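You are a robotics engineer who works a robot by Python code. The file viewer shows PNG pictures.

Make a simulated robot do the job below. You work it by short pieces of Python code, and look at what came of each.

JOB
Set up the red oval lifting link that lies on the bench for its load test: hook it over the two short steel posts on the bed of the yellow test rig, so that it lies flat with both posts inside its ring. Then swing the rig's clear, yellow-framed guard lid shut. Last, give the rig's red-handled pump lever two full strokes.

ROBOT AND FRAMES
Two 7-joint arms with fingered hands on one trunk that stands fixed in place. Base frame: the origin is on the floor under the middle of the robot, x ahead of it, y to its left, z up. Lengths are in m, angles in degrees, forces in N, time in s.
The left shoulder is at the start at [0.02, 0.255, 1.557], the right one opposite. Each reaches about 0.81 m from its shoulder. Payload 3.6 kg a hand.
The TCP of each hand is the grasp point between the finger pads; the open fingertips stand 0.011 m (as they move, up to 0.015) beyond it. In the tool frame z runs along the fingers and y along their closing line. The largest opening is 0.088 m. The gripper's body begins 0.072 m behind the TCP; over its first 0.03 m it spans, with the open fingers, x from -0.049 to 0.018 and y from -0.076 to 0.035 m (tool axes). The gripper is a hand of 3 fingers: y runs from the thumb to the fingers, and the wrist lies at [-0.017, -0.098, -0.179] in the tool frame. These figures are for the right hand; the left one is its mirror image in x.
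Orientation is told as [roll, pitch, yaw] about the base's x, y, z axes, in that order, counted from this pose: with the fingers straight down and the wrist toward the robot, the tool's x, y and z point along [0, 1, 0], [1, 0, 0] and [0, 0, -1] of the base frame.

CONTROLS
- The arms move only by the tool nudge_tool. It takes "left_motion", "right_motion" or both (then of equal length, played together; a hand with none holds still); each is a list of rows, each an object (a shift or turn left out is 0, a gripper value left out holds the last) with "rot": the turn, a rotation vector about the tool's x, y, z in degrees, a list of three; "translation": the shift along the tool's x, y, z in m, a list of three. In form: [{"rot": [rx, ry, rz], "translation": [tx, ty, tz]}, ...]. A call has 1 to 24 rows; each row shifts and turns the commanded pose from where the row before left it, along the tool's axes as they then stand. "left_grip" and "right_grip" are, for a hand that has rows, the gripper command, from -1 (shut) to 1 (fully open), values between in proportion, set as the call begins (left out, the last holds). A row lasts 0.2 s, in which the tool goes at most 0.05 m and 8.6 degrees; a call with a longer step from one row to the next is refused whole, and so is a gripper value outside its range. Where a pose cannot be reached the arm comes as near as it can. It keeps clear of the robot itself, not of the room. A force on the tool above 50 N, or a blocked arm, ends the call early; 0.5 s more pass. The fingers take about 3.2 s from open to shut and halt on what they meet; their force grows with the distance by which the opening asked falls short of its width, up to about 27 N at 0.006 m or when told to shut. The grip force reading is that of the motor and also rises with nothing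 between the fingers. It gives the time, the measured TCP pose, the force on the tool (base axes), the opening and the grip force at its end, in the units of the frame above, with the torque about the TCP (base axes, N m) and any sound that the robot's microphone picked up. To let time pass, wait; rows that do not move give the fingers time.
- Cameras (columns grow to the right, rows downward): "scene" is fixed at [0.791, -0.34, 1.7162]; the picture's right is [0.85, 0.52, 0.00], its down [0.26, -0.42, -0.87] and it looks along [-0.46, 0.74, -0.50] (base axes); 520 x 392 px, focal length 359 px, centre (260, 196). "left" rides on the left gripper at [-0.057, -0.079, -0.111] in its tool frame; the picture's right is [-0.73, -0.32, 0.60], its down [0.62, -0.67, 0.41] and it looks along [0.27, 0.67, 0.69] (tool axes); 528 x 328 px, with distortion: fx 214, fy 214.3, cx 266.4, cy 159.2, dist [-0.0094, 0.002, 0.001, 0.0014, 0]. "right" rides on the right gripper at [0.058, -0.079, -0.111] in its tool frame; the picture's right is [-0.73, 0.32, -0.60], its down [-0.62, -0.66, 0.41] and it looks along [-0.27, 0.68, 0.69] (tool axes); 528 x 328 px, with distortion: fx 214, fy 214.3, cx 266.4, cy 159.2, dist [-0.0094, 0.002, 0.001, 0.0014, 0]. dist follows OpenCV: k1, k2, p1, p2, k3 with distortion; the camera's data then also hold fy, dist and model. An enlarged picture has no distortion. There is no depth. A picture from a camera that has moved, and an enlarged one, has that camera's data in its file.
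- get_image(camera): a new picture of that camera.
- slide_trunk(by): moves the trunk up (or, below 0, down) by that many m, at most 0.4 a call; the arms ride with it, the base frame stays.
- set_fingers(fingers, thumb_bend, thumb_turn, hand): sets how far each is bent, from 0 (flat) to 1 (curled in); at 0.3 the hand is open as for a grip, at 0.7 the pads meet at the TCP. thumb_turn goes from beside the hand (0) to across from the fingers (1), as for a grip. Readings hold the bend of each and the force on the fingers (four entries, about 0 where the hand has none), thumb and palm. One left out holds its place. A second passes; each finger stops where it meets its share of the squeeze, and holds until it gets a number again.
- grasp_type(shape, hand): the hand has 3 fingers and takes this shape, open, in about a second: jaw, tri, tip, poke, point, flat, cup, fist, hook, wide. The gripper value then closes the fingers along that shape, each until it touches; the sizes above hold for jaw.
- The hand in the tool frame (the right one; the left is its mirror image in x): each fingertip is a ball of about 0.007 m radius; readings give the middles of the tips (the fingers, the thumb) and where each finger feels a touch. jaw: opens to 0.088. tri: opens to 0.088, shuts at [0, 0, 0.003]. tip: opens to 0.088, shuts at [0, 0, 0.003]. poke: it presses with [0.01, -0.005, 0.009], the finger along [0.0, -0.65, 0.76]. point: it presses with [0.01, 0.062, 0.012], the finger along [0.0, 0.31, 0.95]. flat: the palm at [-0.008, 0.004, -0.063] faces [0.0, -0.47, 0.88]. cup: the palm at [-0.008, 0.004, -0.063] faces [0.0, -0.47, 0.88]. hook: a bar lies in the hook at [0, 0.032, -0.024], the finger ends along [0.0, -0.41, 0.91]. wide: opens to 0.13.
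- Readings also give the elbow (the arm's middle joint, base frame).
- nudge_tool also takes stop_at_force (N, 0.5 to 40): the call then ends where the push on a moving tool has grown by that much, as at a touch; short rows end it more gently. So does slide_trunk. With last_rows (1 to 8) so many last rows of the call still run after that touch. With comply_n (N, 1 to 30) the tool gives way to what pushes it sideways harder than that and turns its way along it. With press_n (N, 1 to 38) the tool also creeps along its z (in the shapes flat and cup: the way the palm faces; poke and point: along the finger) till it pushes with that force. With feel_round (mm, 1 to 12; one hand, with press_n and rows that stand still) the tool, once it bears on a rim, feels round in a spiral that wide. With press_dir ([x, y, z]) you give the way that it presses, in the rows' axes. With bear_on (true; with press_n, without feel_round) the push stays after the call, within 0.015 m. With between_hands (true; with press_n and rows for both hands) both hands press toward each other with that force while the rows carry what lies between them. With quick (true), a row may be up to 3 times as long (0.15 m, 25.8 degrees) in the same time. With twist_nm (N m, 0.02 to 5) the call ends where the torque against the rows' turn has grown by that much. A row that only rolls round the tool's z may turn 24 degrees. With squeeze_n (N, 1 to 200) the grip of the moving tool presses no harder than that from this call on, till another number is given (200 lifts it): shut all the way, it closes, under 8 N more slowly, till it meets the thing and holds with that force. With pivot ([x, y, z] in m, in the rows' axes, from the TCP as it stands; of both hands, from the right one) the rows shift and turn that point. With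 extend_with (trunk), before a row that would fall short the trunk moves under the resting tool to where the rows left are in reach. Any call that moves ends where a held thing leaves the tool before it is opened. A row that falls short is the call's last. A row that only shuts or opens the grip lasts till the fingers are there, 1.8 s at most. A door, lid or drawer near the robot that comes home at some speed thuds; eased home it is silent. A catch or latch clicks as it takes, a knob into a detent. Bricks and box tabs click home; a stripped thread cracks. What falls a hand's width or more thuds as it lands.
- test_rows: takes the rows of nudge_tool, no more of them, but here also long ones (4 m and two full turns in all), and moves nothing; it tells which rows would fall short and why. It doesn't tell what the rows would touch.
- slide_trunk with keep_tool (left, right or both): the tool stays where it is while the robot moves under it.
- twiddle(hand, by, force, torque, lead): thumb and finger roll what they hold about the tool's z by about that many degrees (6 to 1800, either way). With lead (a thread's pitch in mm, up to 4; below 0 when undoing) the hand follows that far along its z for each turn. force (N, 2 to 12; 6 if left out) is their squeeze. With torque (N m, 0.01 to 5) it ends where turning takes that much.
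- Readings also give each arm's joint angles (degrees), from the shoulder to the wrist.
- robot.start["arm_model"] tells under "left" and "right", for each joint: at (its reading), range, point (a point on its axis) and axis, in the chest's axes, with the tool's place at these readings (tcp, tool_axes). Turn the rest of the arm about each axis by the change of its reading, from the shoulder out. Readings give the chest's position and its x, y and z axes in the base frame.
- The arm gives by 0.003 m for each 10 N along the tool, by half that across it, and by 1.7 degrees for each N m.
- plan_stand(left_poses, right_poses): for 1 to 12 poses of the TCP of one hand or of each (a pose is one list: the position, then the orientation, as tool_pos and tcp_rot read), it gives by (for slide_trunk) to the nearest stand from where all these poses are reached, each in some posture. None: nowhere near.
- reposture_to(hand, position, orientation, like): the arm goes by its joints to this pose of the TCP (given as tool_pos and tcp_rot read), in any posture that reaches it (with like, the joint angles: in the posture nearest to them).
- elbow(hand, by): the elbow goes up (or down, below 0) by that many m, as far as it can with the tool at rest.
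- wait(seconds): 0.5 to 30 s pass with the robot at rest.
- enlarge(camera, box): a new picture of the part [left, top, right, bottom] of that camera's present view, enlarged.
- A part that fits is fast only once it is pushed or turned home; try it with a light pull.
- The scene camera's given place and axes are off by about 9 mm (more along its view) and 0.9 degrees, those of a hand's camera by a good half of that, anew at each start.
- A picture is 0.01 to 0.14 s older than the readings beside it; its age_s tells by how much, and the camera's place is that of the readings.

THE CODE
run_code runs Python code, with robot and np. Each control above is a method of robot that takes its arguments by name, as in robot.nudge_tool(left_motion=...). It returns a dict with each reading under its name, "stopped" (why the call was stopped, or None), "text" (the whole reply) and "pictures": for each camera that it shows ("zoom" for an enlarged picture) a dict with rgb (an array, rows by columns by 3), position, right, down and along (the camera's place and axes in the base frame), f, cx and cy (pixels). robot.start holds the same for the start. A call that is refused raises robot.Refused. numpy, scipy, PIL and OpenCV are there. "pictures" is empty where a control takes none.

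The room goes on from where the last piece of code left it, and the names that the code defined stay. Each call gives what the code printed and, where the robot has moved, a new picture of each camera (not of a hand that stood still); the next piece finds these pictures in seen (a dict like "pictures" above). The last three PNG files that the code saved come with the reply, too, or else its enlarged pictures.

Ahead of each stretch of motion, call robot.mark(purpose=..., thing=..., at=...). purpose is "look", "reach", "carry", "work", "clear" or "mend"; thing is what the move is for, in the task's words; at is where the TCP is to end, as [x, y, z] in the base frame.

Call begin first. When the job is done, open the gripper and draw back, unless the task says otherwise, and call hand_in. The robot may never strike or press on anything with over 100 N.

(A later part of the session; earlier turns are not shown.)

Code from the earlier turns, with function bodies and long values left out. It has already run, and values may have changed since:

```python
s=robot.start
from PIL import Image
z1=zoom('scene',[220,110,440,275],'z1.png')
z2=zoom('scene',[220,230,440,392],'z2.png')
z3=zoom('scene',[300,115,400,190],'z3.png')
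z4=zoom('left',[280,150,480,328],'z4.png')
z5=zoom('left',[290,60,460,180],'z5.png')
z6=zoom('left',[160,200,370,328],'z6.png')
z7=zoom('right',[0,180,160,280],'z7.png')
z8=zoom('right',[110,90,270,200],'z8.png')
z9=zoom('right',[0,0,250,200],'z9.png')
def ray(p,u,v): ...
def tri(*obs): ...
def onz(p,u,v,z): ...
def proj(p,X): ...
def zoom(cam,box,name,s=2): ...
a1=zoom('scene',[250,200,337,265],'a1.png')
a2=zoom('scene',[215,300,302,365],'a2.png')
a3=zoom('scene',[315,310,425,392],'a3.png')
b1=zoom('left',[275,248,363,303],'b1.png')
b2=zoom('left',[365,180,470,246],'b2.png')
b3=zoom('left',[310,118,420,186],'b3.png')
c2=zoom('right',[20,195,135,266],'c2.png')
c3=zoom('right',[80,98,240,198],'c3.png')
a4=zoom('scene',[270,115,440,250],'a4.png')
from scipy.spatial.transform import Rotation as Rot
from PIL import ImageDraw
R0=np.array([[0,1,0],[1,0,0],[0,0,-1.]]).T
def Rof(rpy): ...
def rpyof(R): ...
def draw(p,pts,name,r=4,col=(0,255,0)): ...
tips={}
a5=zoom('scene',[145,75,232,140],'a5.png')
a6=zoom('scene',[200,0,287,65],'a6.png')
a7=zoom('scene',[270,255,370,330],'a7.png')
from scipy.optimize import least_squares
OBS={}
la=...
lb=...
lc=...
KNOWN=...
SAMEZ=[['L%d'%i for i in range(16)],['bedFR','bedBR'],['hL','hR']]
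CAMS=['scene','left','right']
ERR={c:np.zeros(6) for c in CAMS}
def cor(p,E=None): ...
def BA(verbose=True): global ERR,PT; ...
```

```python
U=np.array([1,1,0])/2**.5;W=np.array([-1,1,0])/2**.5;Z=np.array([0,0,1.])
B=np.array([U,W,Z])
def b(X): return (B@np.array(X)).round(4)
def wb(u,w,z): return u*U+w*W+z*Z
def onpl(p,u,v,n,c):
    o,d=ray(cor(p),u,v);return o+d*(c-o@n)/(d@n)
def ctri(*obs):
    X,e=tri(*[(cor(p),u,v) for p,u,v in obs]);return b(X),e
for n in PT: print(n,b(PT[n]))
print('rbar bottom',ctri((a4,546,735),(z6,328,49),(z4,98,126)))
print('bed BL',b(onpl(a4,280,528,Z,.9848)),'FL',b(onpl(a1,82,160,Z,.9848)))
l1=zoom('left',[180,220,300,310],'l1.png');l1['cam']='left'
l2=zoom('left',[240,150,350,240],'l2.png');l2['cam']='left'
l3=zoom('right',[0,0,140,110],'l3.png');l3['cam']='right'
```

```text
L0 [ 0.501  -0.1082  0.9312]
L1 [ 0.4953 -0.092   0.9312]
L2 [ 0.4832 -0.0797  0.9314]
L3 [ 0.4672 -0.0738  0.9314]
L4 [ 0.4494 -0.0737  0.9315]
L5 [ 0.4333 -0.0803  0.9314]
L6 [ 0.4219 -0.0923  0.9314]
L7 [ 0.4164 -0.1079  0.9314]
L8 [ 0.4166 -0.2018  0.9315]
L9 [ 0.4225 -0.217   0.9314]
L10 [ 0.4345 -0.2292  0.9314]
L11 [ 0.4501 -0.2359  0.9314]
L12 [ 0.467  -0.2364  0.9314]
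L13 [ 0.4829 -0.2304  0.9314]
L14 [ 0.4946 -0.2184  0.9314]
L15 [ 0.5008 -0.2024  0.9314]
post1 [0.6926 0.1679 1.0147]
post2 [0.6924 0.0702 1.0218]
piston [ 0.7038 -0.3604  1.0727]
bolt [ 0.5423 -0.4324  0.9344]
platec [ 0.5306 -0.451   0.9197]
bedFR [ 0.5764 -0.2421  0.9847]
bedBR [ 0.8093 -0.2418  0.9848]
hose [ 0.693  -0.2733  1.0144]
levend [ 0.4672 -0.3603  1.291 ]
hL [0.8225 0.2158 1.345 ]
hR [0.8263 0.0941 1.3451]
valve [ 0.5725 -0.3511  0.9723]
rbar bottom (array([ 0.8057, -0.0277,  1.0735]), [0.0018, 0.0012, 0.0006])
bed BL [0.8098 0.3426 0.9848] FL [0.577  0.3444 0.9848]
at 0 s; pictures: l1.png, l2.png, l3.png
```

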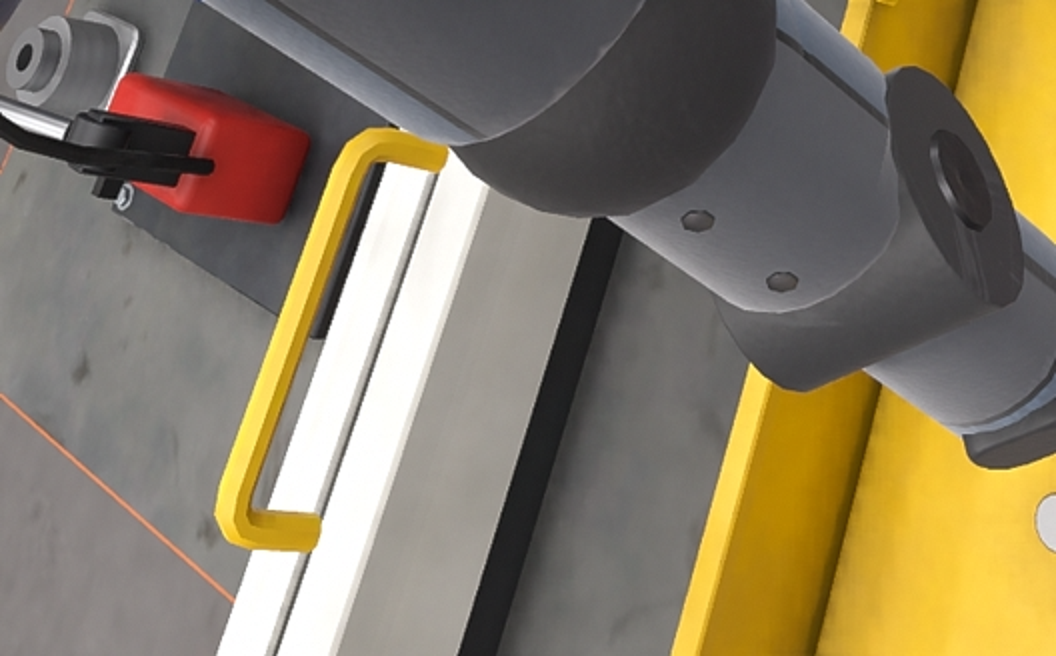

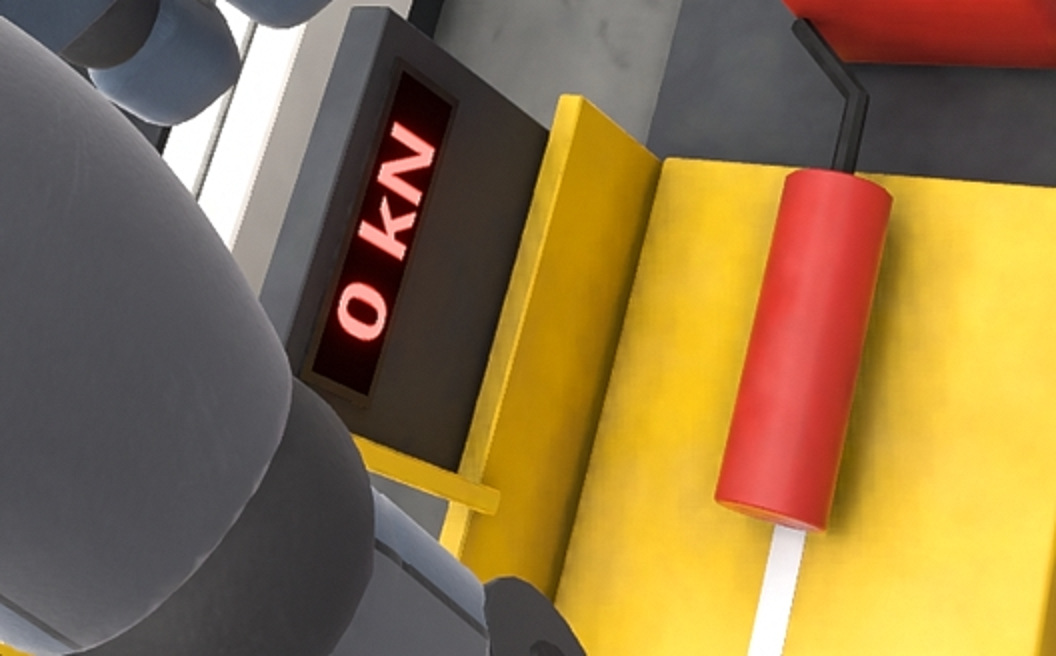

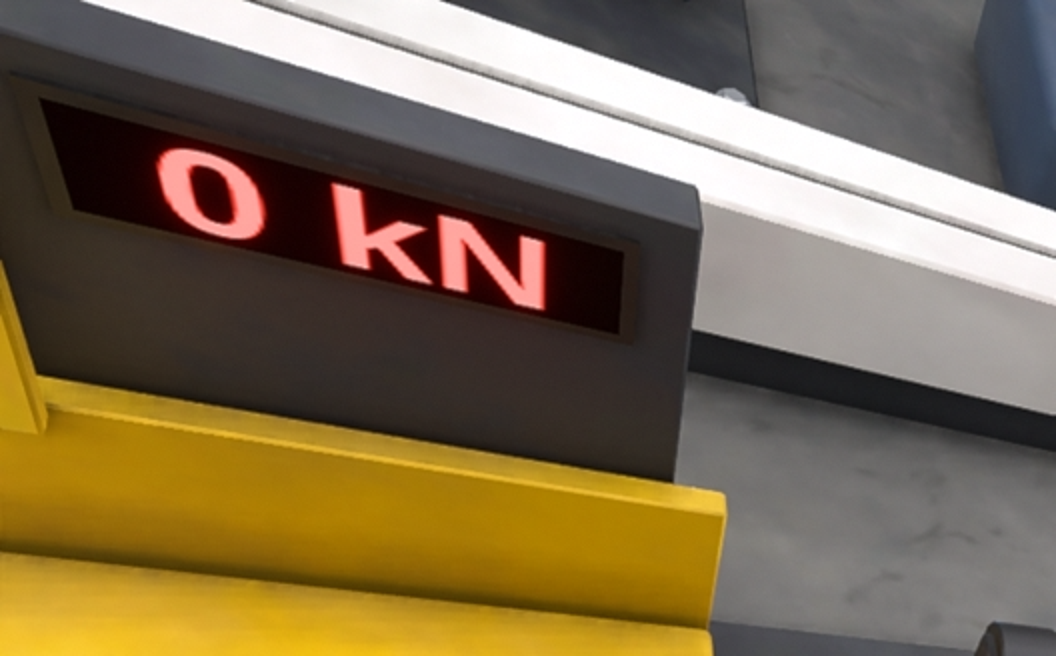

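```python
OBS['dispTR']=[(a4,828,713,2),(l2,404,70,2),(l3,625,251,2)]
OBS['dispBL']=[(a4,636,620,2),(l2,367,397,2),(l3,74,209,2)]
OBS['dispTL']=[(a4,650,540,2),(l2,312,371,2),(l3,39,97,2)]
OBS['hL']=[(z3,210,73,3),(l1,234,528,4)]
OBS['hR']=[(z3,301,131,3),(l1,364,143,4)]
SAMEZ.append(['dispTR','dispTL'])
BA(False)
for c in CAMS: print(c,(ERR[c][:3]*1000).round(1),np.degrees(ERR[c][3:]).round(2))
for n in PT:
    if n[0]!='L' or n in('L0','L7','L8','L15'): print(n,b(PT[n]))
print('rbar bottom',ctri((a4,546,737),(l2,494,501)))
for nm,uv,w in [('rb',(546,737),-.028),('rt',(689,316),-.028),('lb',(290,419),.338),('lt',(377,73),.338),('skirtL',(259,64),.338),('wallL',(310,412),.343)]:
    print(nm,b(onpl(a4,*uv,W,w)))
print('hfootL',ctri((z3,195,120),(l1,316,531)),'hfootR',ctri((z3,290,196),(l1,441,158)))
print('hub face',b(onpl(a3,862,238,W,-.3604-.021)), 'rod/hub',ctri((a3,778,172),(b3,185,122),(c3,588,103)))
print('grip low end',ctri((a7,620,450),(z5,246,122),(c3,755,295)))
print('post1 base',b(onpl(a1,602,408,W,.168)))
print('bench edge',b(onpl(b2,835,300,Z,.914)),b(onpl(a2,140,400,Z,.914)))
# link bar width
for uv in [(322,300),(380,300),(649,300),(717,300)]: print(b(onpl(b2,*uv,Z,.923)))
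for uv in [(266,400),(343,400),(652,400),(729,400)]: print(b(onpl(a2,*uv,Z,.923)))
```

```text
scene [-1.4  2.  -7.8] [ 0.65 -0.02  0.37]
left [ 0.3 -1.  -8.1] [-0.08  0.15 -0.  ]
right [-0.8 -3.8 -0. ] [ 0.23 -0.11  0.26]
L0 [ 0.5006 -0.1073  0.9326]
L7 [ 0.4161 -0.1069  0.9328]
L8 [ 0.4162 -0.2008  0.9329]
L15 [ 0.5003 -0.2015  0.9328]
post1 [0.6921 0.1686 1.016 ]
post2 [0.6918 0.0709 1.023 ]
piston [ 0.7029 -0.3595  1.0738]
bolt [ 0.5417 -0.4313  0.9356]
platec [ 0.53   -0.4498  0.921 ]
bedFR [ 0.5758 -0.2412  0.9861]
bedBR [ 0.8082 -0.241   0.9863]
hose [ 0.6922 -0.2724  1.0157]
levend [ 0.4668 -0.3599  1.2917]
hL [0.8237 0.2172 1.3447]
hR [0.825  0.0931 1.345 ]
valve [ 0.5718 -0.35    0.9737]
dispTR [ 0.8294 -0.1974  1.203 ]
dispBL [ 0.8307 -0.0507  1.1573]
dispTL [ 0.8291 -0.0508  1.2028]
rbar bottom (array([ 0.8057, -0.0265,  1.0731]), [0.0011, 0.0011])
rb [ 0.8058 -0.028   1.0748]
rt [ 0.8454 -0.028   1.3086]
lb [0.8078 0.338  1.0736]
lt [0.8474 0.338  1.3083]
skirtL [0.7698 0.338  1.3203]
wallL [0.8239 0.343  1.0742]
hfootL (array([0.8191, 0.2172, 1.3133]), [0.0012, 0.0012]) hfootR (array([0.8214, 0.0919, 1.3116]), [0.001, 0.001])
hub face [ 0.7255 -0.3814  1.1063] rod/hub (array([ 0.7179, -0.3605,  1.1055]), [0.0003, 0.0009, 0.0012])
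grip low end (array([ 0.5531, -0.3599,  1.2286]), [0.0004, 0.0012, 0.0013])
post1 base [0.692  0.168  0.9898]
bench edge [ 0.3819 -0.1791  0.914 ] [ 0.3811 -0.1276  0.914 ]
[ 0.5107 -0.1519  0.923 ]
[ 0.4946 -0.1551  0.923 ]
[ 0.4251 -0.1685  0.923 ]
[ 0.4089 -0.1717  0.923 ]
[ 0.408 -0.142  0.923]
[ 0.425  -0.1461  0.923 ]
[ 0.4928 -0.1628  0.923 ]
[ 0.5097 -0.167   0.923 ]
at 0 s; pictures: none, as the robot has not moved
```

```python
from scipy.spatial.transform import Slerp
from scipy.interpolate import CubicSpline
last=dict(s)
def pose(h='left'): return np.array(last[h+'_tool_pos'],float),Rof(last[h+'_tcp_rot'])
def rows_from(poses,start=None,h='left'):
    p,R=start if start is not None else pose(h);out=[]
    for q,Q in poses:
        out.append({'translation':[float(x) for x in R.T@(q-p)],'rot':[float(x) for x in Rot.from_matrix(R.T@Q).as_rotvec(degrees=True)]});p,R=q,Q
    return out
def mx(rows): return round(max(np.linalg.norm(r['translation']) for r in rows),4),round(max(np.linalg.norm(r['rot']) for r in rows),2)
def ease(n,a=0.25):
    t=(np.arange(n)+.5)/n;v=np.minimum(1,np.minimum(t/a,(1-t)/a));v=np.sin(v*np.pi/2);return np.cumsum(v)/v.sum()
def bez(P,t):
    P=[np.array(x,float) for x in P]
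    while len(P)>1:P=[(1-t)*P[i]+t*P[i+1] for i in range(len(P)-1)]
    return P[0]
def curve(P,Ra,Rb,n,r0=0,r1=1,a=.25):
    ts=np.linspace(0,1,200);X=np.array([bez(P,t) for t in ts]);L=np.r_[0,np.cumsum(np.linalg.norm(np.diff(X,axis=0),axis=1))];L/=L[-1]
    sl=Slerp([0,1],Rot.from_matrix([Ra,Rb]))
    return [(bez(P,np.interp(e,L,ts)),sl(np.clip((e-r0)/(r1-r0),0,1)).as_matrix()) for e in ease(n,a)]
def show(r,h='left'):
    global last
    last=r
    print('stopped:',r['stopped'])
    print('\n'.join(l for l in r['text'].split('\n') if not l.startswith('right' if h=='left' else 'left')))
def Rb(pitch=0,yaw=45): return Rof([0,pitch,yaw])
def Rlev(a): return Rot.from_rotvec(np.radians(a)*W).as_matrix()@Rof([0,0,-45])
PIV=wb(.7255,-.36,1.102)
def levpt(a,r): return PIV+r*(-np.cos(np.radians(a))*U+np.sin(np.radians(a))*Z)
print(b(Rlev(36)[:,0]),b(Rlev(36)[:,2]))
key=[(wb(.458,-.154,1.02),Rb()),(wb(.458,-.154,.922),Rb()),(wb(.458,-.154,1.06),Rb()),(wb(.692,.12,1.06),Rb()),(wb(.692,.12,.992),Rb()),(wb(.66,.12,1.1),Rb()),
 (wb(.64,.155,1.38),Rb()),(wb(.824,.155,1.39),Rb()),(wb(.824,.155,1.345),Rb()),(wb(.62,.155,1.27),Rb(-35)),(wb(.54,.155,1.042),Rb(-70)),(wb(.48,.155,1.08),Rb(-60)),
 (wb(.5,-.1,1.35),Rof([0,0,0])),(levpt(36,.27),Rlev(20)),(levpt(18,.27),Rlev(10)),(levpt(0,.27),Rlev(0)),(levpt(-8,.27),Rlev(-8))]
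r=robot.test_rows(left_motion=rows_from(key));print(r['text'])
print(robot.plan_stand(left_poses=[list(map(float,np.r_[p,rpyof(R)])) for p,R in [key[i] for i in (1,4,7,10)]])['text'])
print(robot.plan_stand(left_poses=[list(map(float,np.r_[levpt(a,.27)+Rlev(a)[:,2]*.035,rpyof(Rlev(a))])) for a in (36,18,0,-8)])['text'])
```

```text
[ 0.809  -0.     -0.5878] [-0.5878 -0.     -0.809 ]
left hand would fall short: row 1, 2, 3, 4, 5, 6 (row 1: joint 1, 2 at its end (1 is at the shoulder); short by 0.228 m and 17.0 degrees; another posture of the arm reaches the last pose; with extend_with the robot looks for a place from which the rows are in reach)
left fingertips at the last pose, as now bent (base frame): [[0.607, 0.026, 1.062], [0.621, 0.04, 1.064], [0.542, 0.105, 1.065]]
by: -0.1
by: None
at 0 s; pictures: scene
```

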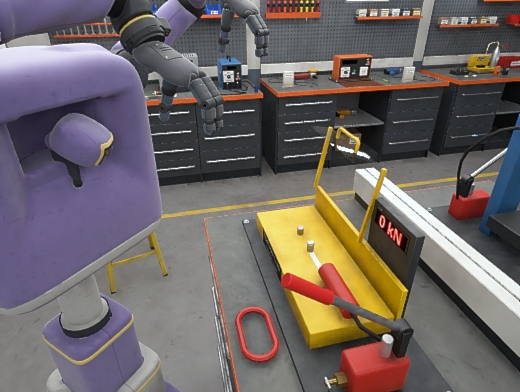

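```python
AM=s['arm_model']
def fk(h,q,dz=None):
    m=AM[h];R=np.eye(3);t=np.zeros(3);pts=[]
    for i in range(7):
        a=np.array(m['axis'][i]);a=a/np.linalg.norm(a);p=np.array(m['point'][i])
        pts.append(R@p+t)
        th=np.radians(q[i]-m['at'][i]);K=np.array([[0,-a[2],a[1]],[a[2],0,-a[0]],[-a[1],a[0],0]])
        Ri=np.eye(3)+np.sin(th)*K+(1-np.cos(th))*K@K
        t=t+R@(p-Ri@p);R=R@Ri
    src=last if dz is None else s
    C=np.array(src['chest axes']).T;c=np.array(src['chest position'])+np.array([0,0,dz or 0])
    return C@(R@np.array(m['tcp'])+t)+c,C@R@np.array(m['tool_axes']).T,np.array(pts)@C.T+c
def ik(h,p,R,q0,dz=None,wm=0.002,wq=0.0):
    rg=np.array(AM[h]['range']);mid=rg.mean(1);hw=(rg[:,1]-rg[:,0])/2
    def f(q):
        P,Q,_=fk(h,q,dz)
        return np.r_[P-p,0.2*Rot.from_matrix(Q.T@R).as_rotvec(),wm*((q-mid)/hw)**3,wq*(q-q0)/100]
    so=least_squares(f,np.clip(q0,rg[:,0]+.1,rg[:,1]-.1),bounds=(rg[:,0],rg[:,1]),x_scale=50,max_nfev=60)
    return so.x,np.linalg.norm(so.fun[:6])
def allik(h,p,R,dz=None,n=14):
    rg=np.array(AM[h]['range']);rs=np.random.RandomState(0);out=[]
    for i in range(n):
        q,e=ik(h,p,R,rs.uniform(rg[:,0],rg[:,1])*.8,dz)
        if e<.002 and not any(np.abs(q-o).max()<25 for o in out): out.append(q)
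    return out
print(fk('left',s['left_joint angles'])[0])
for dz in (-.1,):
  for i in (0,1,4,7,8,9,10):
    print(dz,i)
    for q in allik('left',*key[i],dz): print('   ',q.round(0),'elbow',fk('left',q,dz)[2][3].round(3))
```

```text
[0.32260406 0.33710381 1.6187265 ]
-0.1 0
    [  9.   7. -25. 100. -25. -91.  66.] elbow [0.093 0.279 1.153]
    [ 31.  30. -61. 100.   4. -97.  99.] elbow [0.176 0.386 1.219]
    [  73.   30. -118.  100. -143.   83.  -44.] elbow [0.286 0.388 1.362]
    [   6.   -3.  -15.  100.  147.   86. -123.] elbow [0.077 0.233 1.149]
-0.1 1
    [ 13.  13. -38.  80. -19. -78.  85.] elbow [0.111 0.307 1.161]
    [  61.   23. -119.   80. -150.   73.  -43.] elbow [0.273 0.352 1.3  ]
    [   6.   -2.  -16.   80.  146.   70. -112.] elbow [0.077 0.236 1.149]
-0.1 4
    [  2.  56. -18.  82.  22. -51.  66.] elbow [0.053 0.507 1.274]
    [ 21.  68. -54.  82.  26. -45.  86.] elbow [0.084 0.535 1.333]
    [ 65.  -3. 115.  82. 153.  42. 110.] elbow [0.298 0.266 1.313]
    [  34.   70.  -73.   82. -153.   42.  -87.] elbow [0.099 0.539 1.353]
    [ -0.  35.   9.  82.  12. -58.  39.] elbow [0.047 0.439 1.204]
    [ 10.  13.  36.  82.  -1. -60.   9.] elbow [0.095 0.339 1.164]
    [ 50.  -7.  94.  82. -23. -49. -49.] elbow [0.258 0.247 1.253]
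-0.1 7
    [ 95.  73. -72.  62.  61. -78.  31.] elbow [0.134 0.546 1.474]
    [108.  15.  92.  62.  93.  62. 143.] elbow [0.299 0.362 1.546]
    [ 107.   74.  -90.   62. -113.   75. -148.] elbow [0.128 0.546 1.489]
    [ 73.  68. -36.  62.  47. -86.  25.] elbow [0.152 0.538 1.439]
    [ 99.  15.  78.  62. -73. -71. -35.] elbow [0.308 0.365 1.507]
    [ -32.  117.   19.   62.  -83.   55. -145.] elbow [0.123 0.527 1.569]
-0.1 8
    [ 67.  72. -41.  65.  52. -79.  30.] elbow [0.133 0.545 1.43 ]
    [105.  14.  96.  65.  96.  57. 140.] elbow [0.306 0.359 1.528]
    [  98.   76.  -87.   65. -114.   70. -144.] elbow [0.12  0.551 1.472]
    [ 93.  15.  79.  65. -67. -70. -37.] elbow [0.313 0.361 1.475]
    [ -35.  116.   15.   65.  -84.   49. -141.] elbow [0.124 0.531 1.559]
-0.1 9
    [-13.  20.  38. 140.  -0. -71.  25.] elbow [-0.024  0.376  1.17 ]
    [ 51. 107. -82. 140.  -4. -75. 115.] elbow [-0.029  0.561  1.501]
    [ 103.  -10.  123.  140.    3.  -77. -117.] elbow [0.327 0.224 1.508]
-0.1 10
    [-31.  16.   2.  89.  64.  63. -40.] elbow [-0.113  0.341  1.185]
    [ -30.   30.  -14.   89. -100.  -78.  135.] elbow [-0.092  0.406  1.205]
    [  39.  -21.  130.   89.   93.  -85. -133.] elbow [0.192 0.165 1.211]
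at 0 s; pictures: none, as the robot has not moved
```

```python
def Rlev(a,pit=-28): return Rot.from_rotvec(np.radians(a)*W).as_matrix()@Rof([0,pit,-45])
for dz in (-.1,-.15,-.2):
    q=np.array([25,25,-52,100,-3,-96,90.])
    print('dz',dz)
    for i in (0,1,4,7,8,9,10):
        q,e=ik('left',*key[i],q,dz,wq=.002);print('  ',i,q.round(0),round(e,4),b(fk('left',q,dz)[2][3]))
    q=np.array([60,10,-60,80,0,-50,60.])
    for a in (36,18,0,-10):
        R=Rlev(a);q,e=ik('left',levpt(a,.27)+R[:,2]*.035,R,q,dz,wq=.002);print('   lev',a,q.round(0),round(e,4),b(fk('left',q,dz)[2][3]))
q0=np.array(s['left_joint angles']);q1,e=ik('left',*key[0],np.array([25,30,-52,100,-3,-96,90.]),-.15,wq=.01)
print(q1.round(0))
for t in np.linspace(0,1,11):
    P,Q,pts=fk('left',q0+t*(q1-q0),-.15);print(round(t,1),P.round(3),b(P),rpyof(Q).round(0))
```

```text
dz -0.1
   0 [ 22.  24. -47. 100.  -6. -97.  88.] 0.0 [0.3572 0.152  1.1892]
   1 [ 18.  18. -48.  80. -12. -80.  92.] 0.0 [0.3275 0.1409 1.1739]
   4 [  7.  62. -31.  82.  24. -48.  74.] 0.0 [0.4149 0.3239 1.2999]
   7 [ 70.  67. -31.  62.  44. -87.  24.] 0.0 [0.4891 0.2678 1.4334]
   8 [ 64.  71. -37.  65.  51. -80.  29.] 0.0 [0.4803 0.2889 1.4259]
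   9 [ 53. 107. -84. 140.  -4. -75. 114.] 0.0001 [0.3747 0.4187 1.4978]
   10 [  -8.   53.  -60.   89.  -71. -108.  137.] 0.0 [0.3479 0.3406 1.2462]
   lev 36 [ 49.  13. -24.  61.  82. -56. -18.] 0.0001 [0.4108 0.0332 1.2739]
   lev 18 [ 41.  15. -34.  69.  73. -43. -25.] 0.0 [0.3934 0.0585 1.2403]
   lev 0 [ 37.  14. -42.  64.  67. -27. -38.] 0.0 [0.3769 0.0643 1.2234]
   lev -10 [ 37.  12. -48.  55.  74. -17. -54.] 0.0 [0.3691 0.0551 1.2217]
dz -0.15
   0 [  25.   25.  -46.  107.   -2. -105.   86.] 0.0 [0.3726 0.1477 1.1496]
   1 [ 19.  21. -47.  91.  -9. -89.  89.] 0.0 [0.3388 0.15   1.1289]
   4 [  6.  69. -29.  90.  29. -53.  75.] 0.0 [0.4227 0.3412 1.283 ]
   7 [ 83.  63. -34.  56.  40. -92.  19.] 0.0 [0.496  0.2479 1.4107]
   8 [ 77.  69. -42.  61.  49. -85.  26.] 0.0 [0.4872 0.2754 1.3978]
   9 [ 69. 111. -86. 143.   7. -74. 101.] 0.0001 [0.3496 0.4362 1.4387]
   10 [  -6.   61.  -63.  103.  -68. -112.  132.] 0.0 [0.373  0.3555 1.2322]
   lev 36 [ 52.  14. -23.  66.  78. -60. -11.] 0.0 [0.4197 0.0296 1.2379]
   lev 18 [ 44.  17. -33.  75.  69. -47. -16.] 0.0 [0.4058 0.0585 1.2025]
   lev 0 [ 39.  17. -42.  73.  58. -32. -25.] 0.0 [0.3908 0.0717 1.1818]
   lev -10 [ 38.  16. -48.  67.  55. -22. -30.] 0.0 [0.3857 0.0703 1.178 ]
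dz -0.2
   0 [  36.   31.  -55.  113.   10. -112.   94.] 0.0 [0.4201 0.14   1.1413]
   1 [ 29.  29. -59. 100.   3. -97.  97.] 0.0 [0.3931 0.15   1.1151]
   4 [  9.  77. -31.  97.  35. -56.  77.] 0.0 [0.4325 0.3526 1.2761]
   7 [ 97.  59. -41.  47.  37. -94.  14.] 0.0 [0.4979 0.2266 1.3995]
   8 [ 91.  66. -49.  55.  48. -89.  22.] 0.0 [0.4924 0.2582 1.3769]
   9 [ 84. 113. -84. 144.  20. -76.  87.] 0.0001 [0.3388 0.4438 1.3695]
   10 [  -6.   69.  -64.  115.  -67. -115.  127.] 0.0 [0.3915 0.3667 1.2185]
   lev 36 [ 56.  15. -25.  68.  78. -62.  -4.] 0.0 [0.4322 0.0259 1.2095]
   lev 18 [ 48.  18. -34.  80.  67. -51.  -8.] 0.0 [0.4218 0.0562 1.172 ]
   lev 0 [ 42.  20. -43.  80.  54. -38. -15.] 0.0 [0.4075 0.0738 1.1468]
   lev -10 [ 40.  19. -47.  76.  48. -29. -19.] 0.0 [0.4006 0.0769 1.1387]
[  27.   27.  -50.  107.    1. -105.   89.]
0.0 [0.323 0.337 1.469] [0.4665 0.0103 1.4687] [-0. -0.  0.]
0.1 [0.348 0.389 1.433] [0.5208 0.0289 1.4327] [-4.  0. 10.]
0.2 [0.368 0.429 1.383] [0.5637 0.043  1.383 ] [-6.  3. 19.]
0.3 [0.384 0.454 1.324] [0.5931 0.0495 1.3237] [-7.  6. 27.]
0.4 [0.397 0.463 1.26 ] [0.6081 0.0464 1.2598] [-7.  9. 34.]
0.5 [0.407 0.454 1.196] [0.6091 0.0332 1.1962] [-5. 11. 39.]
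0.6 [0.415 0.43  1.138] [0.5974 0.0102 1.1378] [-2. 12. 43.]
0.7 [0.422 0.391 1.088] [ 0.5746 -0.0216  1.0885] [-0. 11. 46.]
0.8 [0.427 0.341 1.051] [ 0.5428 -0.0609  1.0511] [ 1.  9. 47.]
0.9 [0.431 0.281 1.028] [ 0.5036 -0.1057  1.0278] [ 2.  5. 46.]
1.0 [0.433 0.215 1.02 ] [ 0.458 -0.154  1.02 ] [-0. -0. 45.]
at 0 s; pictures: none, as the robot has not moved
```

```python
def fl(x): return [float(v) for v in x]
LC=np.mean([PT['L%d'%i] for i in range(16)],axis=0);print(LC,b(LC))
robot.mark(purpose='reach',thing='red oval lifting link',at=fl([LC[0],LC[1],0.923]))
r=robot.slide_trunk(by=-0.1);last=r;print(r['stopped'])
r=robot.grasp_type(shape='wide',hand='left');last=r;print(r['left_fingertips'],r['left_width'])
r=robot.reposture_to(hand='left',position=fl([LC[0],LC[1],1.03]),orientation=[0,0,45],like=[22,26,-48,101,-4,-97,88]);show(r)
```

```text
[0.4328462  0.2150839  0.93280014] [ 0.4582 -0.154   0.9328]
None
[[-0.0091, 0.0723, -0.0106], [0.0103, 0.0718, -0.0114], [0.0014, -0.0714, -0.012]] 0.1293
stopped: None
t: 7.6
left_tool_pos: [0.4336, 0.2159, 1.0298]
left_tcp_rot: [0.4, 0.2, 44.9]
left_contact_force: [-0.4, 0.6, -0.3]
left_wrist_torque: [-0.03, -0.01, 0.0]
left_width: 0.1296
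left_finger_force: 0.0
left_shape: wide
left_bend: [0.15, 0.0, 1.0]
left_finger forces: [0.0, 0.0, 0.0, 0.0, 0.0, 0.0]
left_fingertips: [[-0.0091, 0.0723, -0.0106], [0.0103, 0.0718, -0.0114], [0.0005, -0.071, -0.0129]]
left_joint angles: [21.3, 23.8, -46.4, 102.6, -5.7, -99.4, 86.6]
left_elbow: [0.1474, 0.3593, 1.1881]
trunk travel left (down, up): [-0.598, 0.159]
chest position: [0.0063, 0.0019, 1.4556]
chest axes: [[1.0, 0.0, -0.0085], [0.0, 1.0, -0.0006], [0.0085, 0.0006, 1.0]]
at 8 s; pictures: scene, right, left
```

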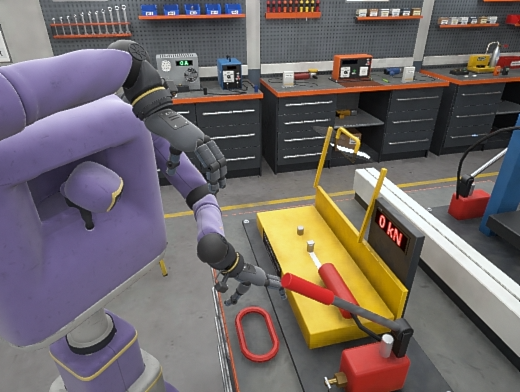

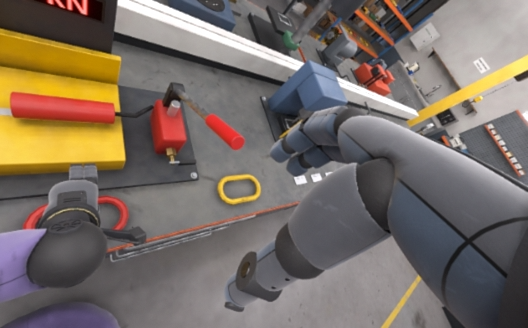

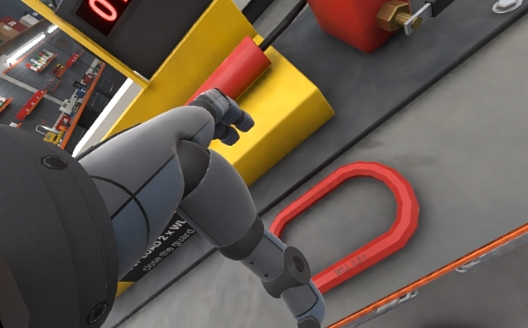

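```python
_zoom=zoom
def zoom(cam,box,name,s=2):
    p=_zoom(cam,box,name,s);p['cam']=cam;return p
def tipsw(h='left'):
    p,R=pose(h);return [p+R@np.array(t) for t in last[h+'_fingertips']]
d1=zoom('left',[240,150,460,300],'d1.png');draw(cor(d1),[PT['L%d'%i] for i in range(16)],'d1.png')
d2=zoom('left',[280,0,528,150],'d2.png');draw(cor(d2),list(PT.values()),'d2.png')
d3=zoom('scene',[205,255,292,320],'d3.png');draw(cor(d3),tipsw(),'d3.png')
print([proj(cor(d1),PT['L%d'%i]).round(0) for i in range(8,16)]);print([proj(cor(d3),t).round(0) for t in tipsw()])
```

```text
[array([710., 401.]), array([758., 331.]), array([769., 244.]), array([740., 164.]), array([685., 105.]), array([614.,  72.]), array([541.,  69.]), array([473.,  92.])]
[array([951., 528.]), array([923., 462.]), array([282., 605.])]
at 8 s; pictures: d1.png, d2.png, d3.png
```

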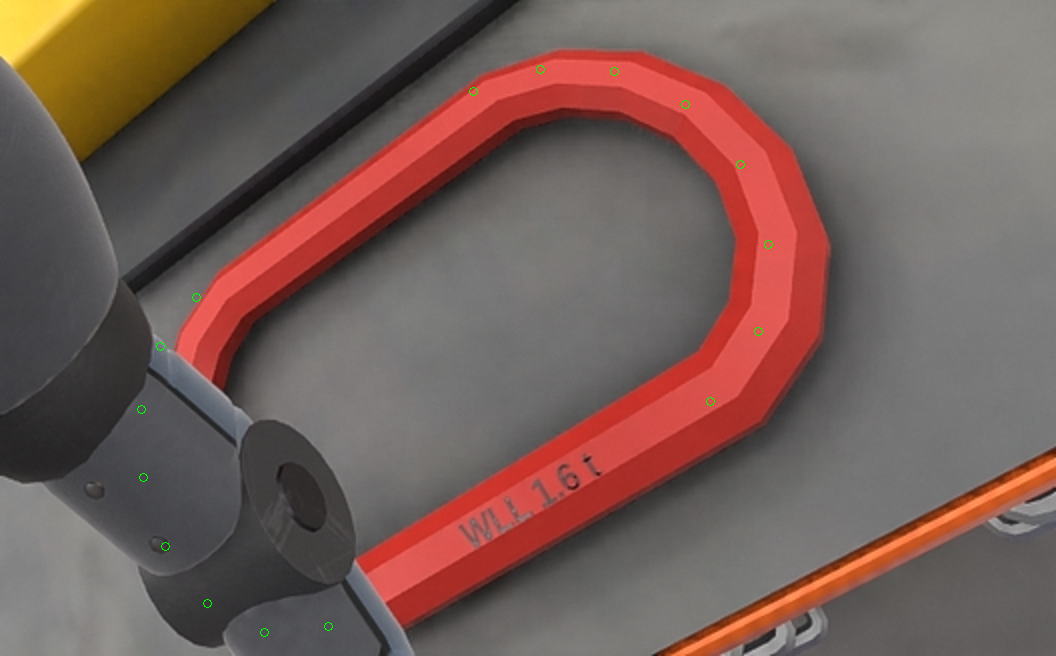

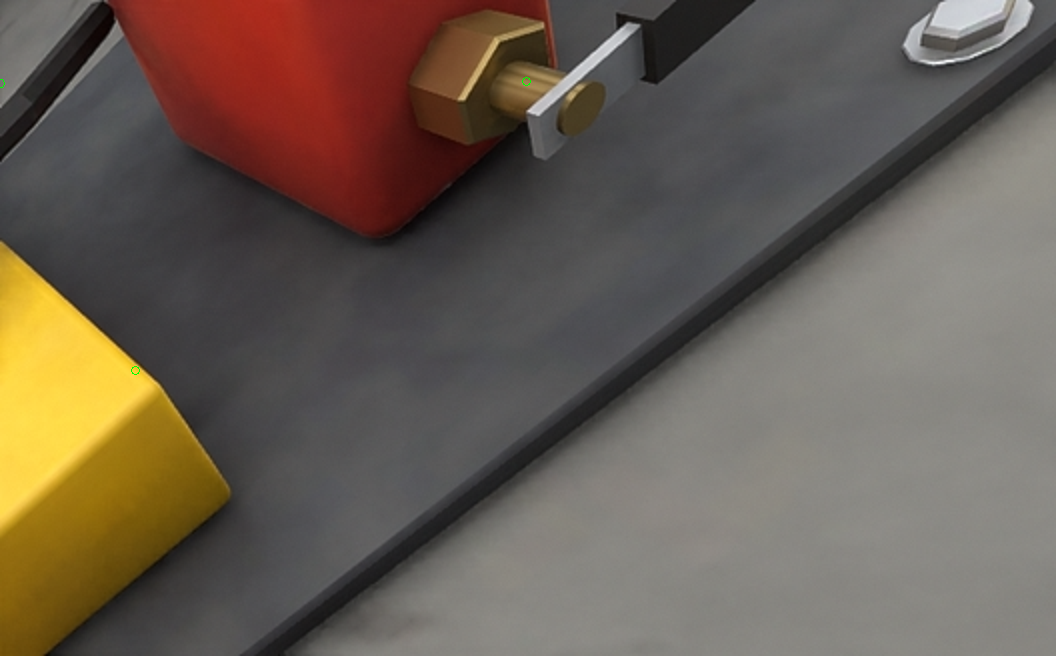

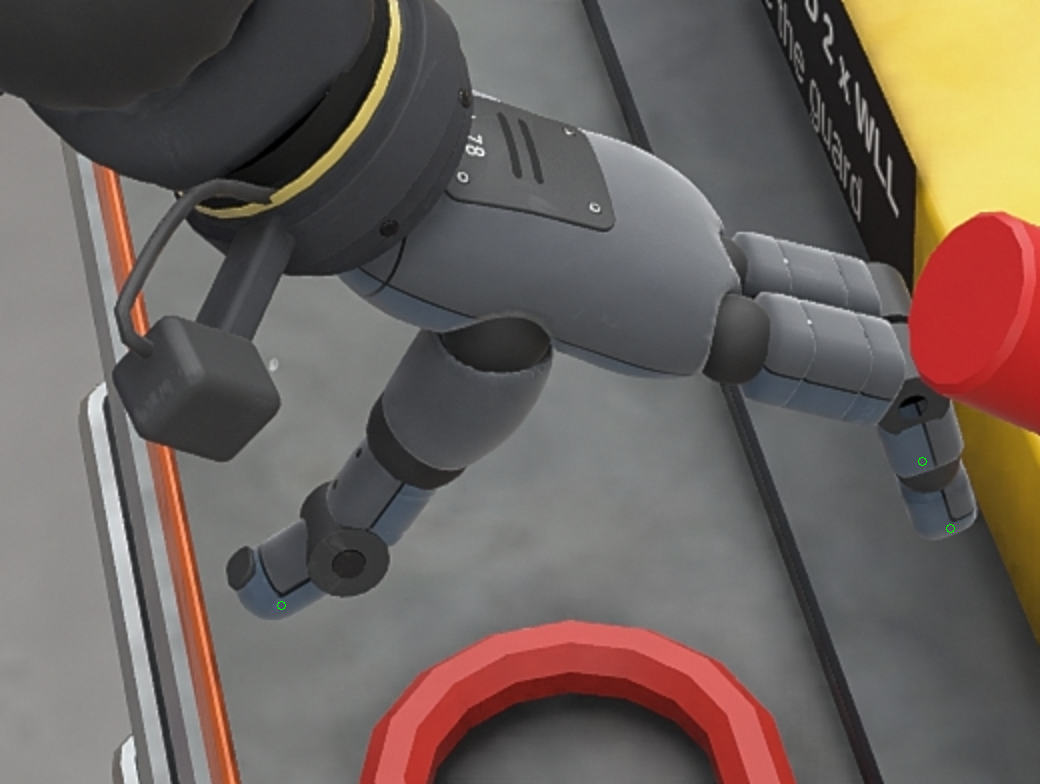

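```python
for i,uv in {8:(722,387),9:(771,319),10:(779,234),11:(752,156),12:(696,99),13:(627,70),14:(556,70),15:(491,94),0:(227,296)}.items(): OBS['L%d'%i].append((d1,*uv,4))
OBS['valve'].append((d2,534,112,3));OBS['bedFR'].append((d2,156,385,5))
T=tipsw();KNOWN+= [(d3,939,505,T[0],8),(d3,273,585,T[2],8)]
BA(False)
def rep(names=None):
    for c in CAMS: print(c,(ERR[c][:3]*1000).round(1),np.degrees(ERR[c][3:]).round(2))
    for n in names or PT:
        if n[0]!='L' or n in('L0','L7','L8','L15'): print(n,b(PT[n]),[round(float(np.linalg.norm(proj(cor(p),PT[n])-[u,v])),1) for p,u,v,sg in OBS[n]])
rep()
LC=np.mean([PT['L%d'%i] for i in range(16)],axis=0);print(LC,b(LC))
d4=zoom('left',[170,70,290,160],'d4.png');draw(cor(d4),tipsw(),'d4.png',r=d4['f']*.007/.19)
d5=zoom('left',[240,240,380,328],'d5.png');draw(cor(d5),tipsw(),'d5.png',r=d5['f']*.007/.09)
```

```text
scene [ -0.6   2.3 -16.7] [0.48 0.04 0.29]
left [ -2.9   1.3 -10.8] [-0.15  0.13 -0.02]
right [-0.8 -3.7 -1.3] [ 0.3  -0.17  0.23]
L0 [ 0.5033 -0.1053  0.9205] [9.1, 2.1, 2.6, 6.4]
L7 [ 0.4176 -0.1049  0.9208] [0.7, 2.4, 2.0]
L8 [ 0.4178 -0.2003  0.9209] [2.1, 1.0, 3.0, 0.7]
L15 [ 0.5033 -0.2008  0.9208] [0.4, 1.9, 1.6, 2.5]
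post1 [0.6988 0.1762 1.0043] [1.5, 1.2]
post2 [0.6984 0.0766 1.012 ] [0.0, 0.0]
piston [ 0.7095 -0.3614  1.065 ] [0.2, 0.7, 0.7]
bolt [ 0.5456 -0.4345  0.9244] [0.6, 1.0]
platec [ 0.5337 -0.4533  0.9096] [0.1, 0.1]
bedFR [ 0.5803 -0.2412  0.975 ] [4.7, 3.4, 0.6, 1.9]
bedBR [ 0.8171 -0.2408  0.9751] [3.4, 2.7, 2.3]
hose [ 0.6987 -0.2729  1.0055] [2.8, 1.9, 3.3]
levend [ 0.4689 -0.3616  1.2873] [1.1, 0.7, 0.3]
hL [0.8321 0.2254 1.3404] [4.2, 3.2]
hR [0.8333 0.0991 1.3406] [8.9, 1.4]
valve [ 0.5764 -0.3516  0.9618] [1.5, 2.6, 0.6, 2.0]
dispTR [ 0.838  -0.1964  1.1963] [2.3, 0.9, 0.5]
dispBL [ 0.8394 -0.0471  1.1496] [0.8, 1.0, 0.3]
dispTL [ 0.8375 -0.0473  1.1961] [2.3, 0.2, 1.5]
[0.43360578 0.21758484 0.92079762] [ 0.4605 -0.1527  0.9208]
at 8 s; pictures: d4.png, d5.png
```

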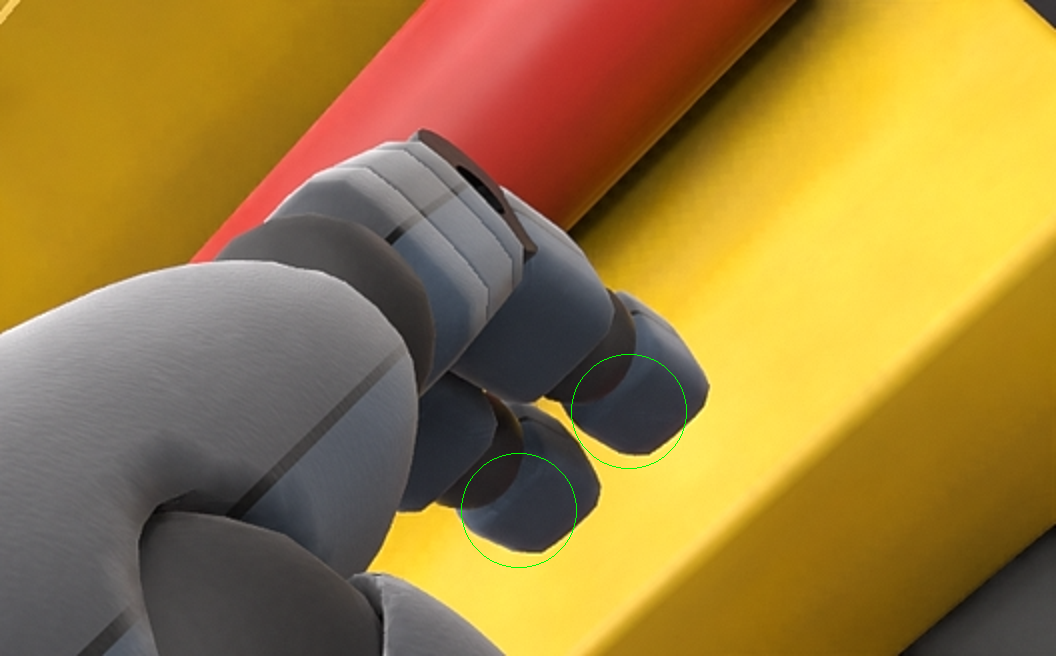

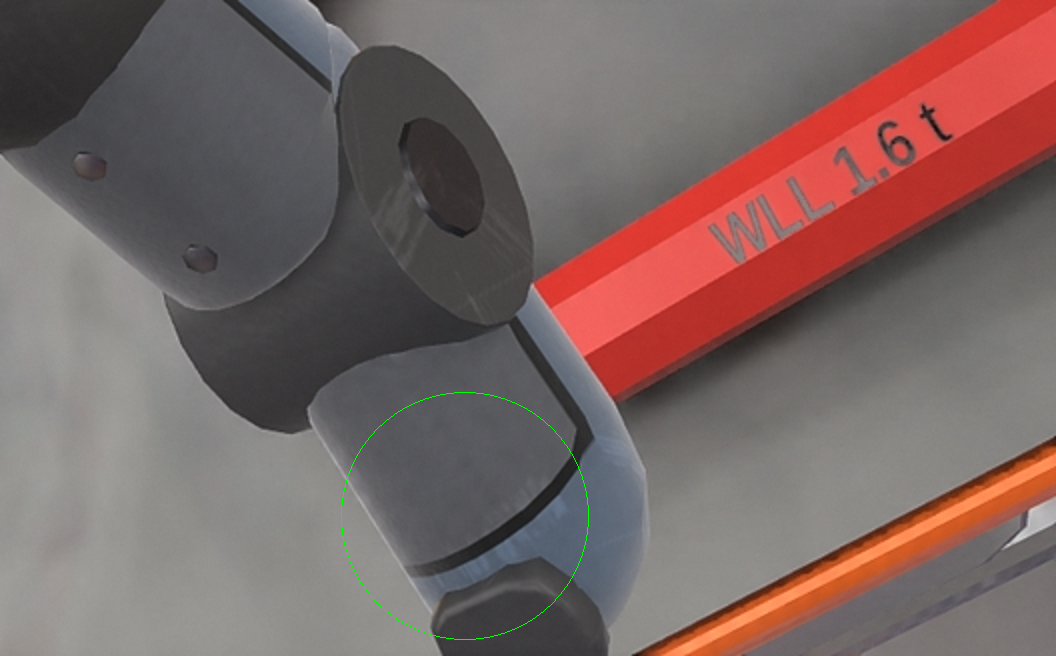

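```python
KNOWN+=[(d4,642,388,T[0],7),(d4,533,487,T[1],7),(d5,525,525,T[2],15)]
BA(False);rep()
LC=np.mean([PT['L%d'%i] for i in range(16)],axis=0);print(LC,b(LC))
# bar cross-section, from the near bar in d5 and the plate's edge
zt=LC[2]
for uv,z in [((800,118),zt-.005),((800,160),zt),((800,243),zt),((800,292),zt-.005),((800,300),zt-.0117)]: print(b(onpl(d5,*uv,Z,z)))
print('plate edge top/bottom',b(onpl(d2,640,350,U,b(PT['platec'])[0])),b(onpl(d2,640,377,U,b(PT['platec'])[0]-.001)),'bed foot',b(onpl(d2,229,493,U,b(PT['bedFR'])[0]-.001)))
```

```text
scene [ -0.9   2.3 -14.3] [0.51 0.06 0.29]
left [-5.7  3.  -8.3] [-0.3   0.3   0.03]
right [-3.5 -4.1 -1.5] [ 0.25 -0.27  0.24]
L0 [ 0.5042 -0.1017  0.9185] [9.0, 1.7, 2.6, 6.5]
L7 [ 0.4185 -0.1014  0.9188] [1.0, 2.2, 1.9]
L8 [ 0.4186 -0.1968  0.9189] [2.0, 1.3, 3.2, 1.3]
L15 [ 0.5042 -0.1974  0.9188] [0.3, 1.9, 1.6, 2.6]
post1 [0.6999 0.1794 1.0031] [1.7, 1.4]
post2 [0.6994 0.0798 1.0107] [0.0, 0.1]
piston [ 0.7107 -0.3581  1.0628] [0.3, 0.3, 0.6]
bolt [ 0.5465 -0.4313  0.9215] [0.5, 0.7]
platec [ 0.5346 -0.45    0.9069] [0.3, 0.5]
bedFR [ 0.5813 -0.2378  0.9729] [4.7, 3.2, 0.7, 1.9]
bedBR [ 0.8182 -0.2375  0.973 ] [2.8, 1.8, 2.2]
hose [ 0.6998 -0.2696  1.0034] [2.2, 2.0, 3.4]
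levend [ 0.4698 -0.3585  1.2857] [2.2, 2.1, 0.7]
hL [0.8328 0.227  1.34  ] [3.9, 3.0]
hR [0.8337 0.1012 1.3402] [8.6, 1.3]
valve [ 0.5774 -0.3483  0.9598] [1.2, 1.8, 0.6, 1.3]
dispTR [ 0.839  -0.1934  1.1948] [2.8, 1.4, 0.5]
dispBL [ 0.8404 -0.0441  1.1482] [0.4, 0.9, 0.5]
dispTL [ 0.8386 -0.0443  1.1946] [2.6, 0.4, 1.5]
[0.43177451 0.22066998 0.91878844] [ 0.4613 -0.1493  0.9188]
[ 0.4276 -0.1491  0.9138]
[ 0.4223 -0.1474  0.9188]
[ 0.4143 -0.1419  0.9188]
[ 0.4105 -0.1372  0.9138]
[ 0.4108 -0.1346  0.9071]
plate edge top/bottom [ 0.5346 -0.3352  0.9094] [ 0.5336 -0.3336  0.9006] bed foot [ 0.5803 -0.2368  0.9196]
at 8 s; pictures: none, as the robot has not moved
```

```python
def go(poses,h='left',**kw):
    rows=rows_from(poses,h=h);print(len(rows),mx(rows))
    r=robot.nudge_tool(**{h+'_motion':rows},**kw);show(r,h);print('bench',b(pose(h)[0]));return r
RG=Rb(4.8)
PG=wb(.4515,-.1497,.9075)
robot.mark(purpose='reach',thing='red oval lifting link',at=fl(PG))
p,R=pose()
r=go(curve([p,PG+[0,0,.07],PG+[0,0,.02]],R,RG,5,r1=.8,a=.4))
e1=zoom('scene',[215,295,302,360],'e1.png');draw(cor(e1),tipsw(),'e1.png')
e2=zoom('left',[170,50,450,328],'e2.png');draw(cor(e2),tipsw()+[PT['L%d'%i] for i in range(16)],'e2.png')
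print([b(t) for t in tipsw()])
```

```text
5 (np.float64(0.0284), np.float64(1.6))
stopped: None
t: 8.9
left_tool_pos: [0.4257, 0.2126, 0.9265]
left_tcp_rot: [-0.4, 4.4, 45.1]
left_contact_force: [0.0, -0.4, -0.5]
left_wrist_torque: [-0.03, -0.01, -0.01]
left_width: 0.1296
left_finger_force: 0.0
left_shape: wide
left_bend: [0.15, 0.0, 1.0]
left_finger forces: [0.0, 0.1, 0.0, 0.1, 0.1, 0.1]
left_fingertips: [[-0.0091, 0.0723, -0.0106], [0.0103, 0.0718, -0.0114], [0.0005, -0.071, -0.0129]]
left_joint angles: [17.2, 19.9, -46.5, 84.9, -6.9, -81.9, 90.5]
left_elbow: [0.1293, 0.3424, 1.1732]
left joints allow a turn about the tool's z of: [80.0, -100.0]
trunk travel left (down, up): [-0.598, 0.159]
chest position: [0.0063, 0.0018, 1.4556]
chest axes: [[1.0, 0.0, -0.0084], [0.0, 1.0, -0.0005], [0.0084, 0.0005, 1.0]]
bench [ 0.4513 -0.1507  0.9265]
[array([ 0.5243, -0.1596,  0.9316]), array([ 0.5238, -0.1402,  0.9323]), array([ 0.3815, -0.1502,  0.9448])]
at 9 s; pictures: scene, left, e1.png, e2.png
```

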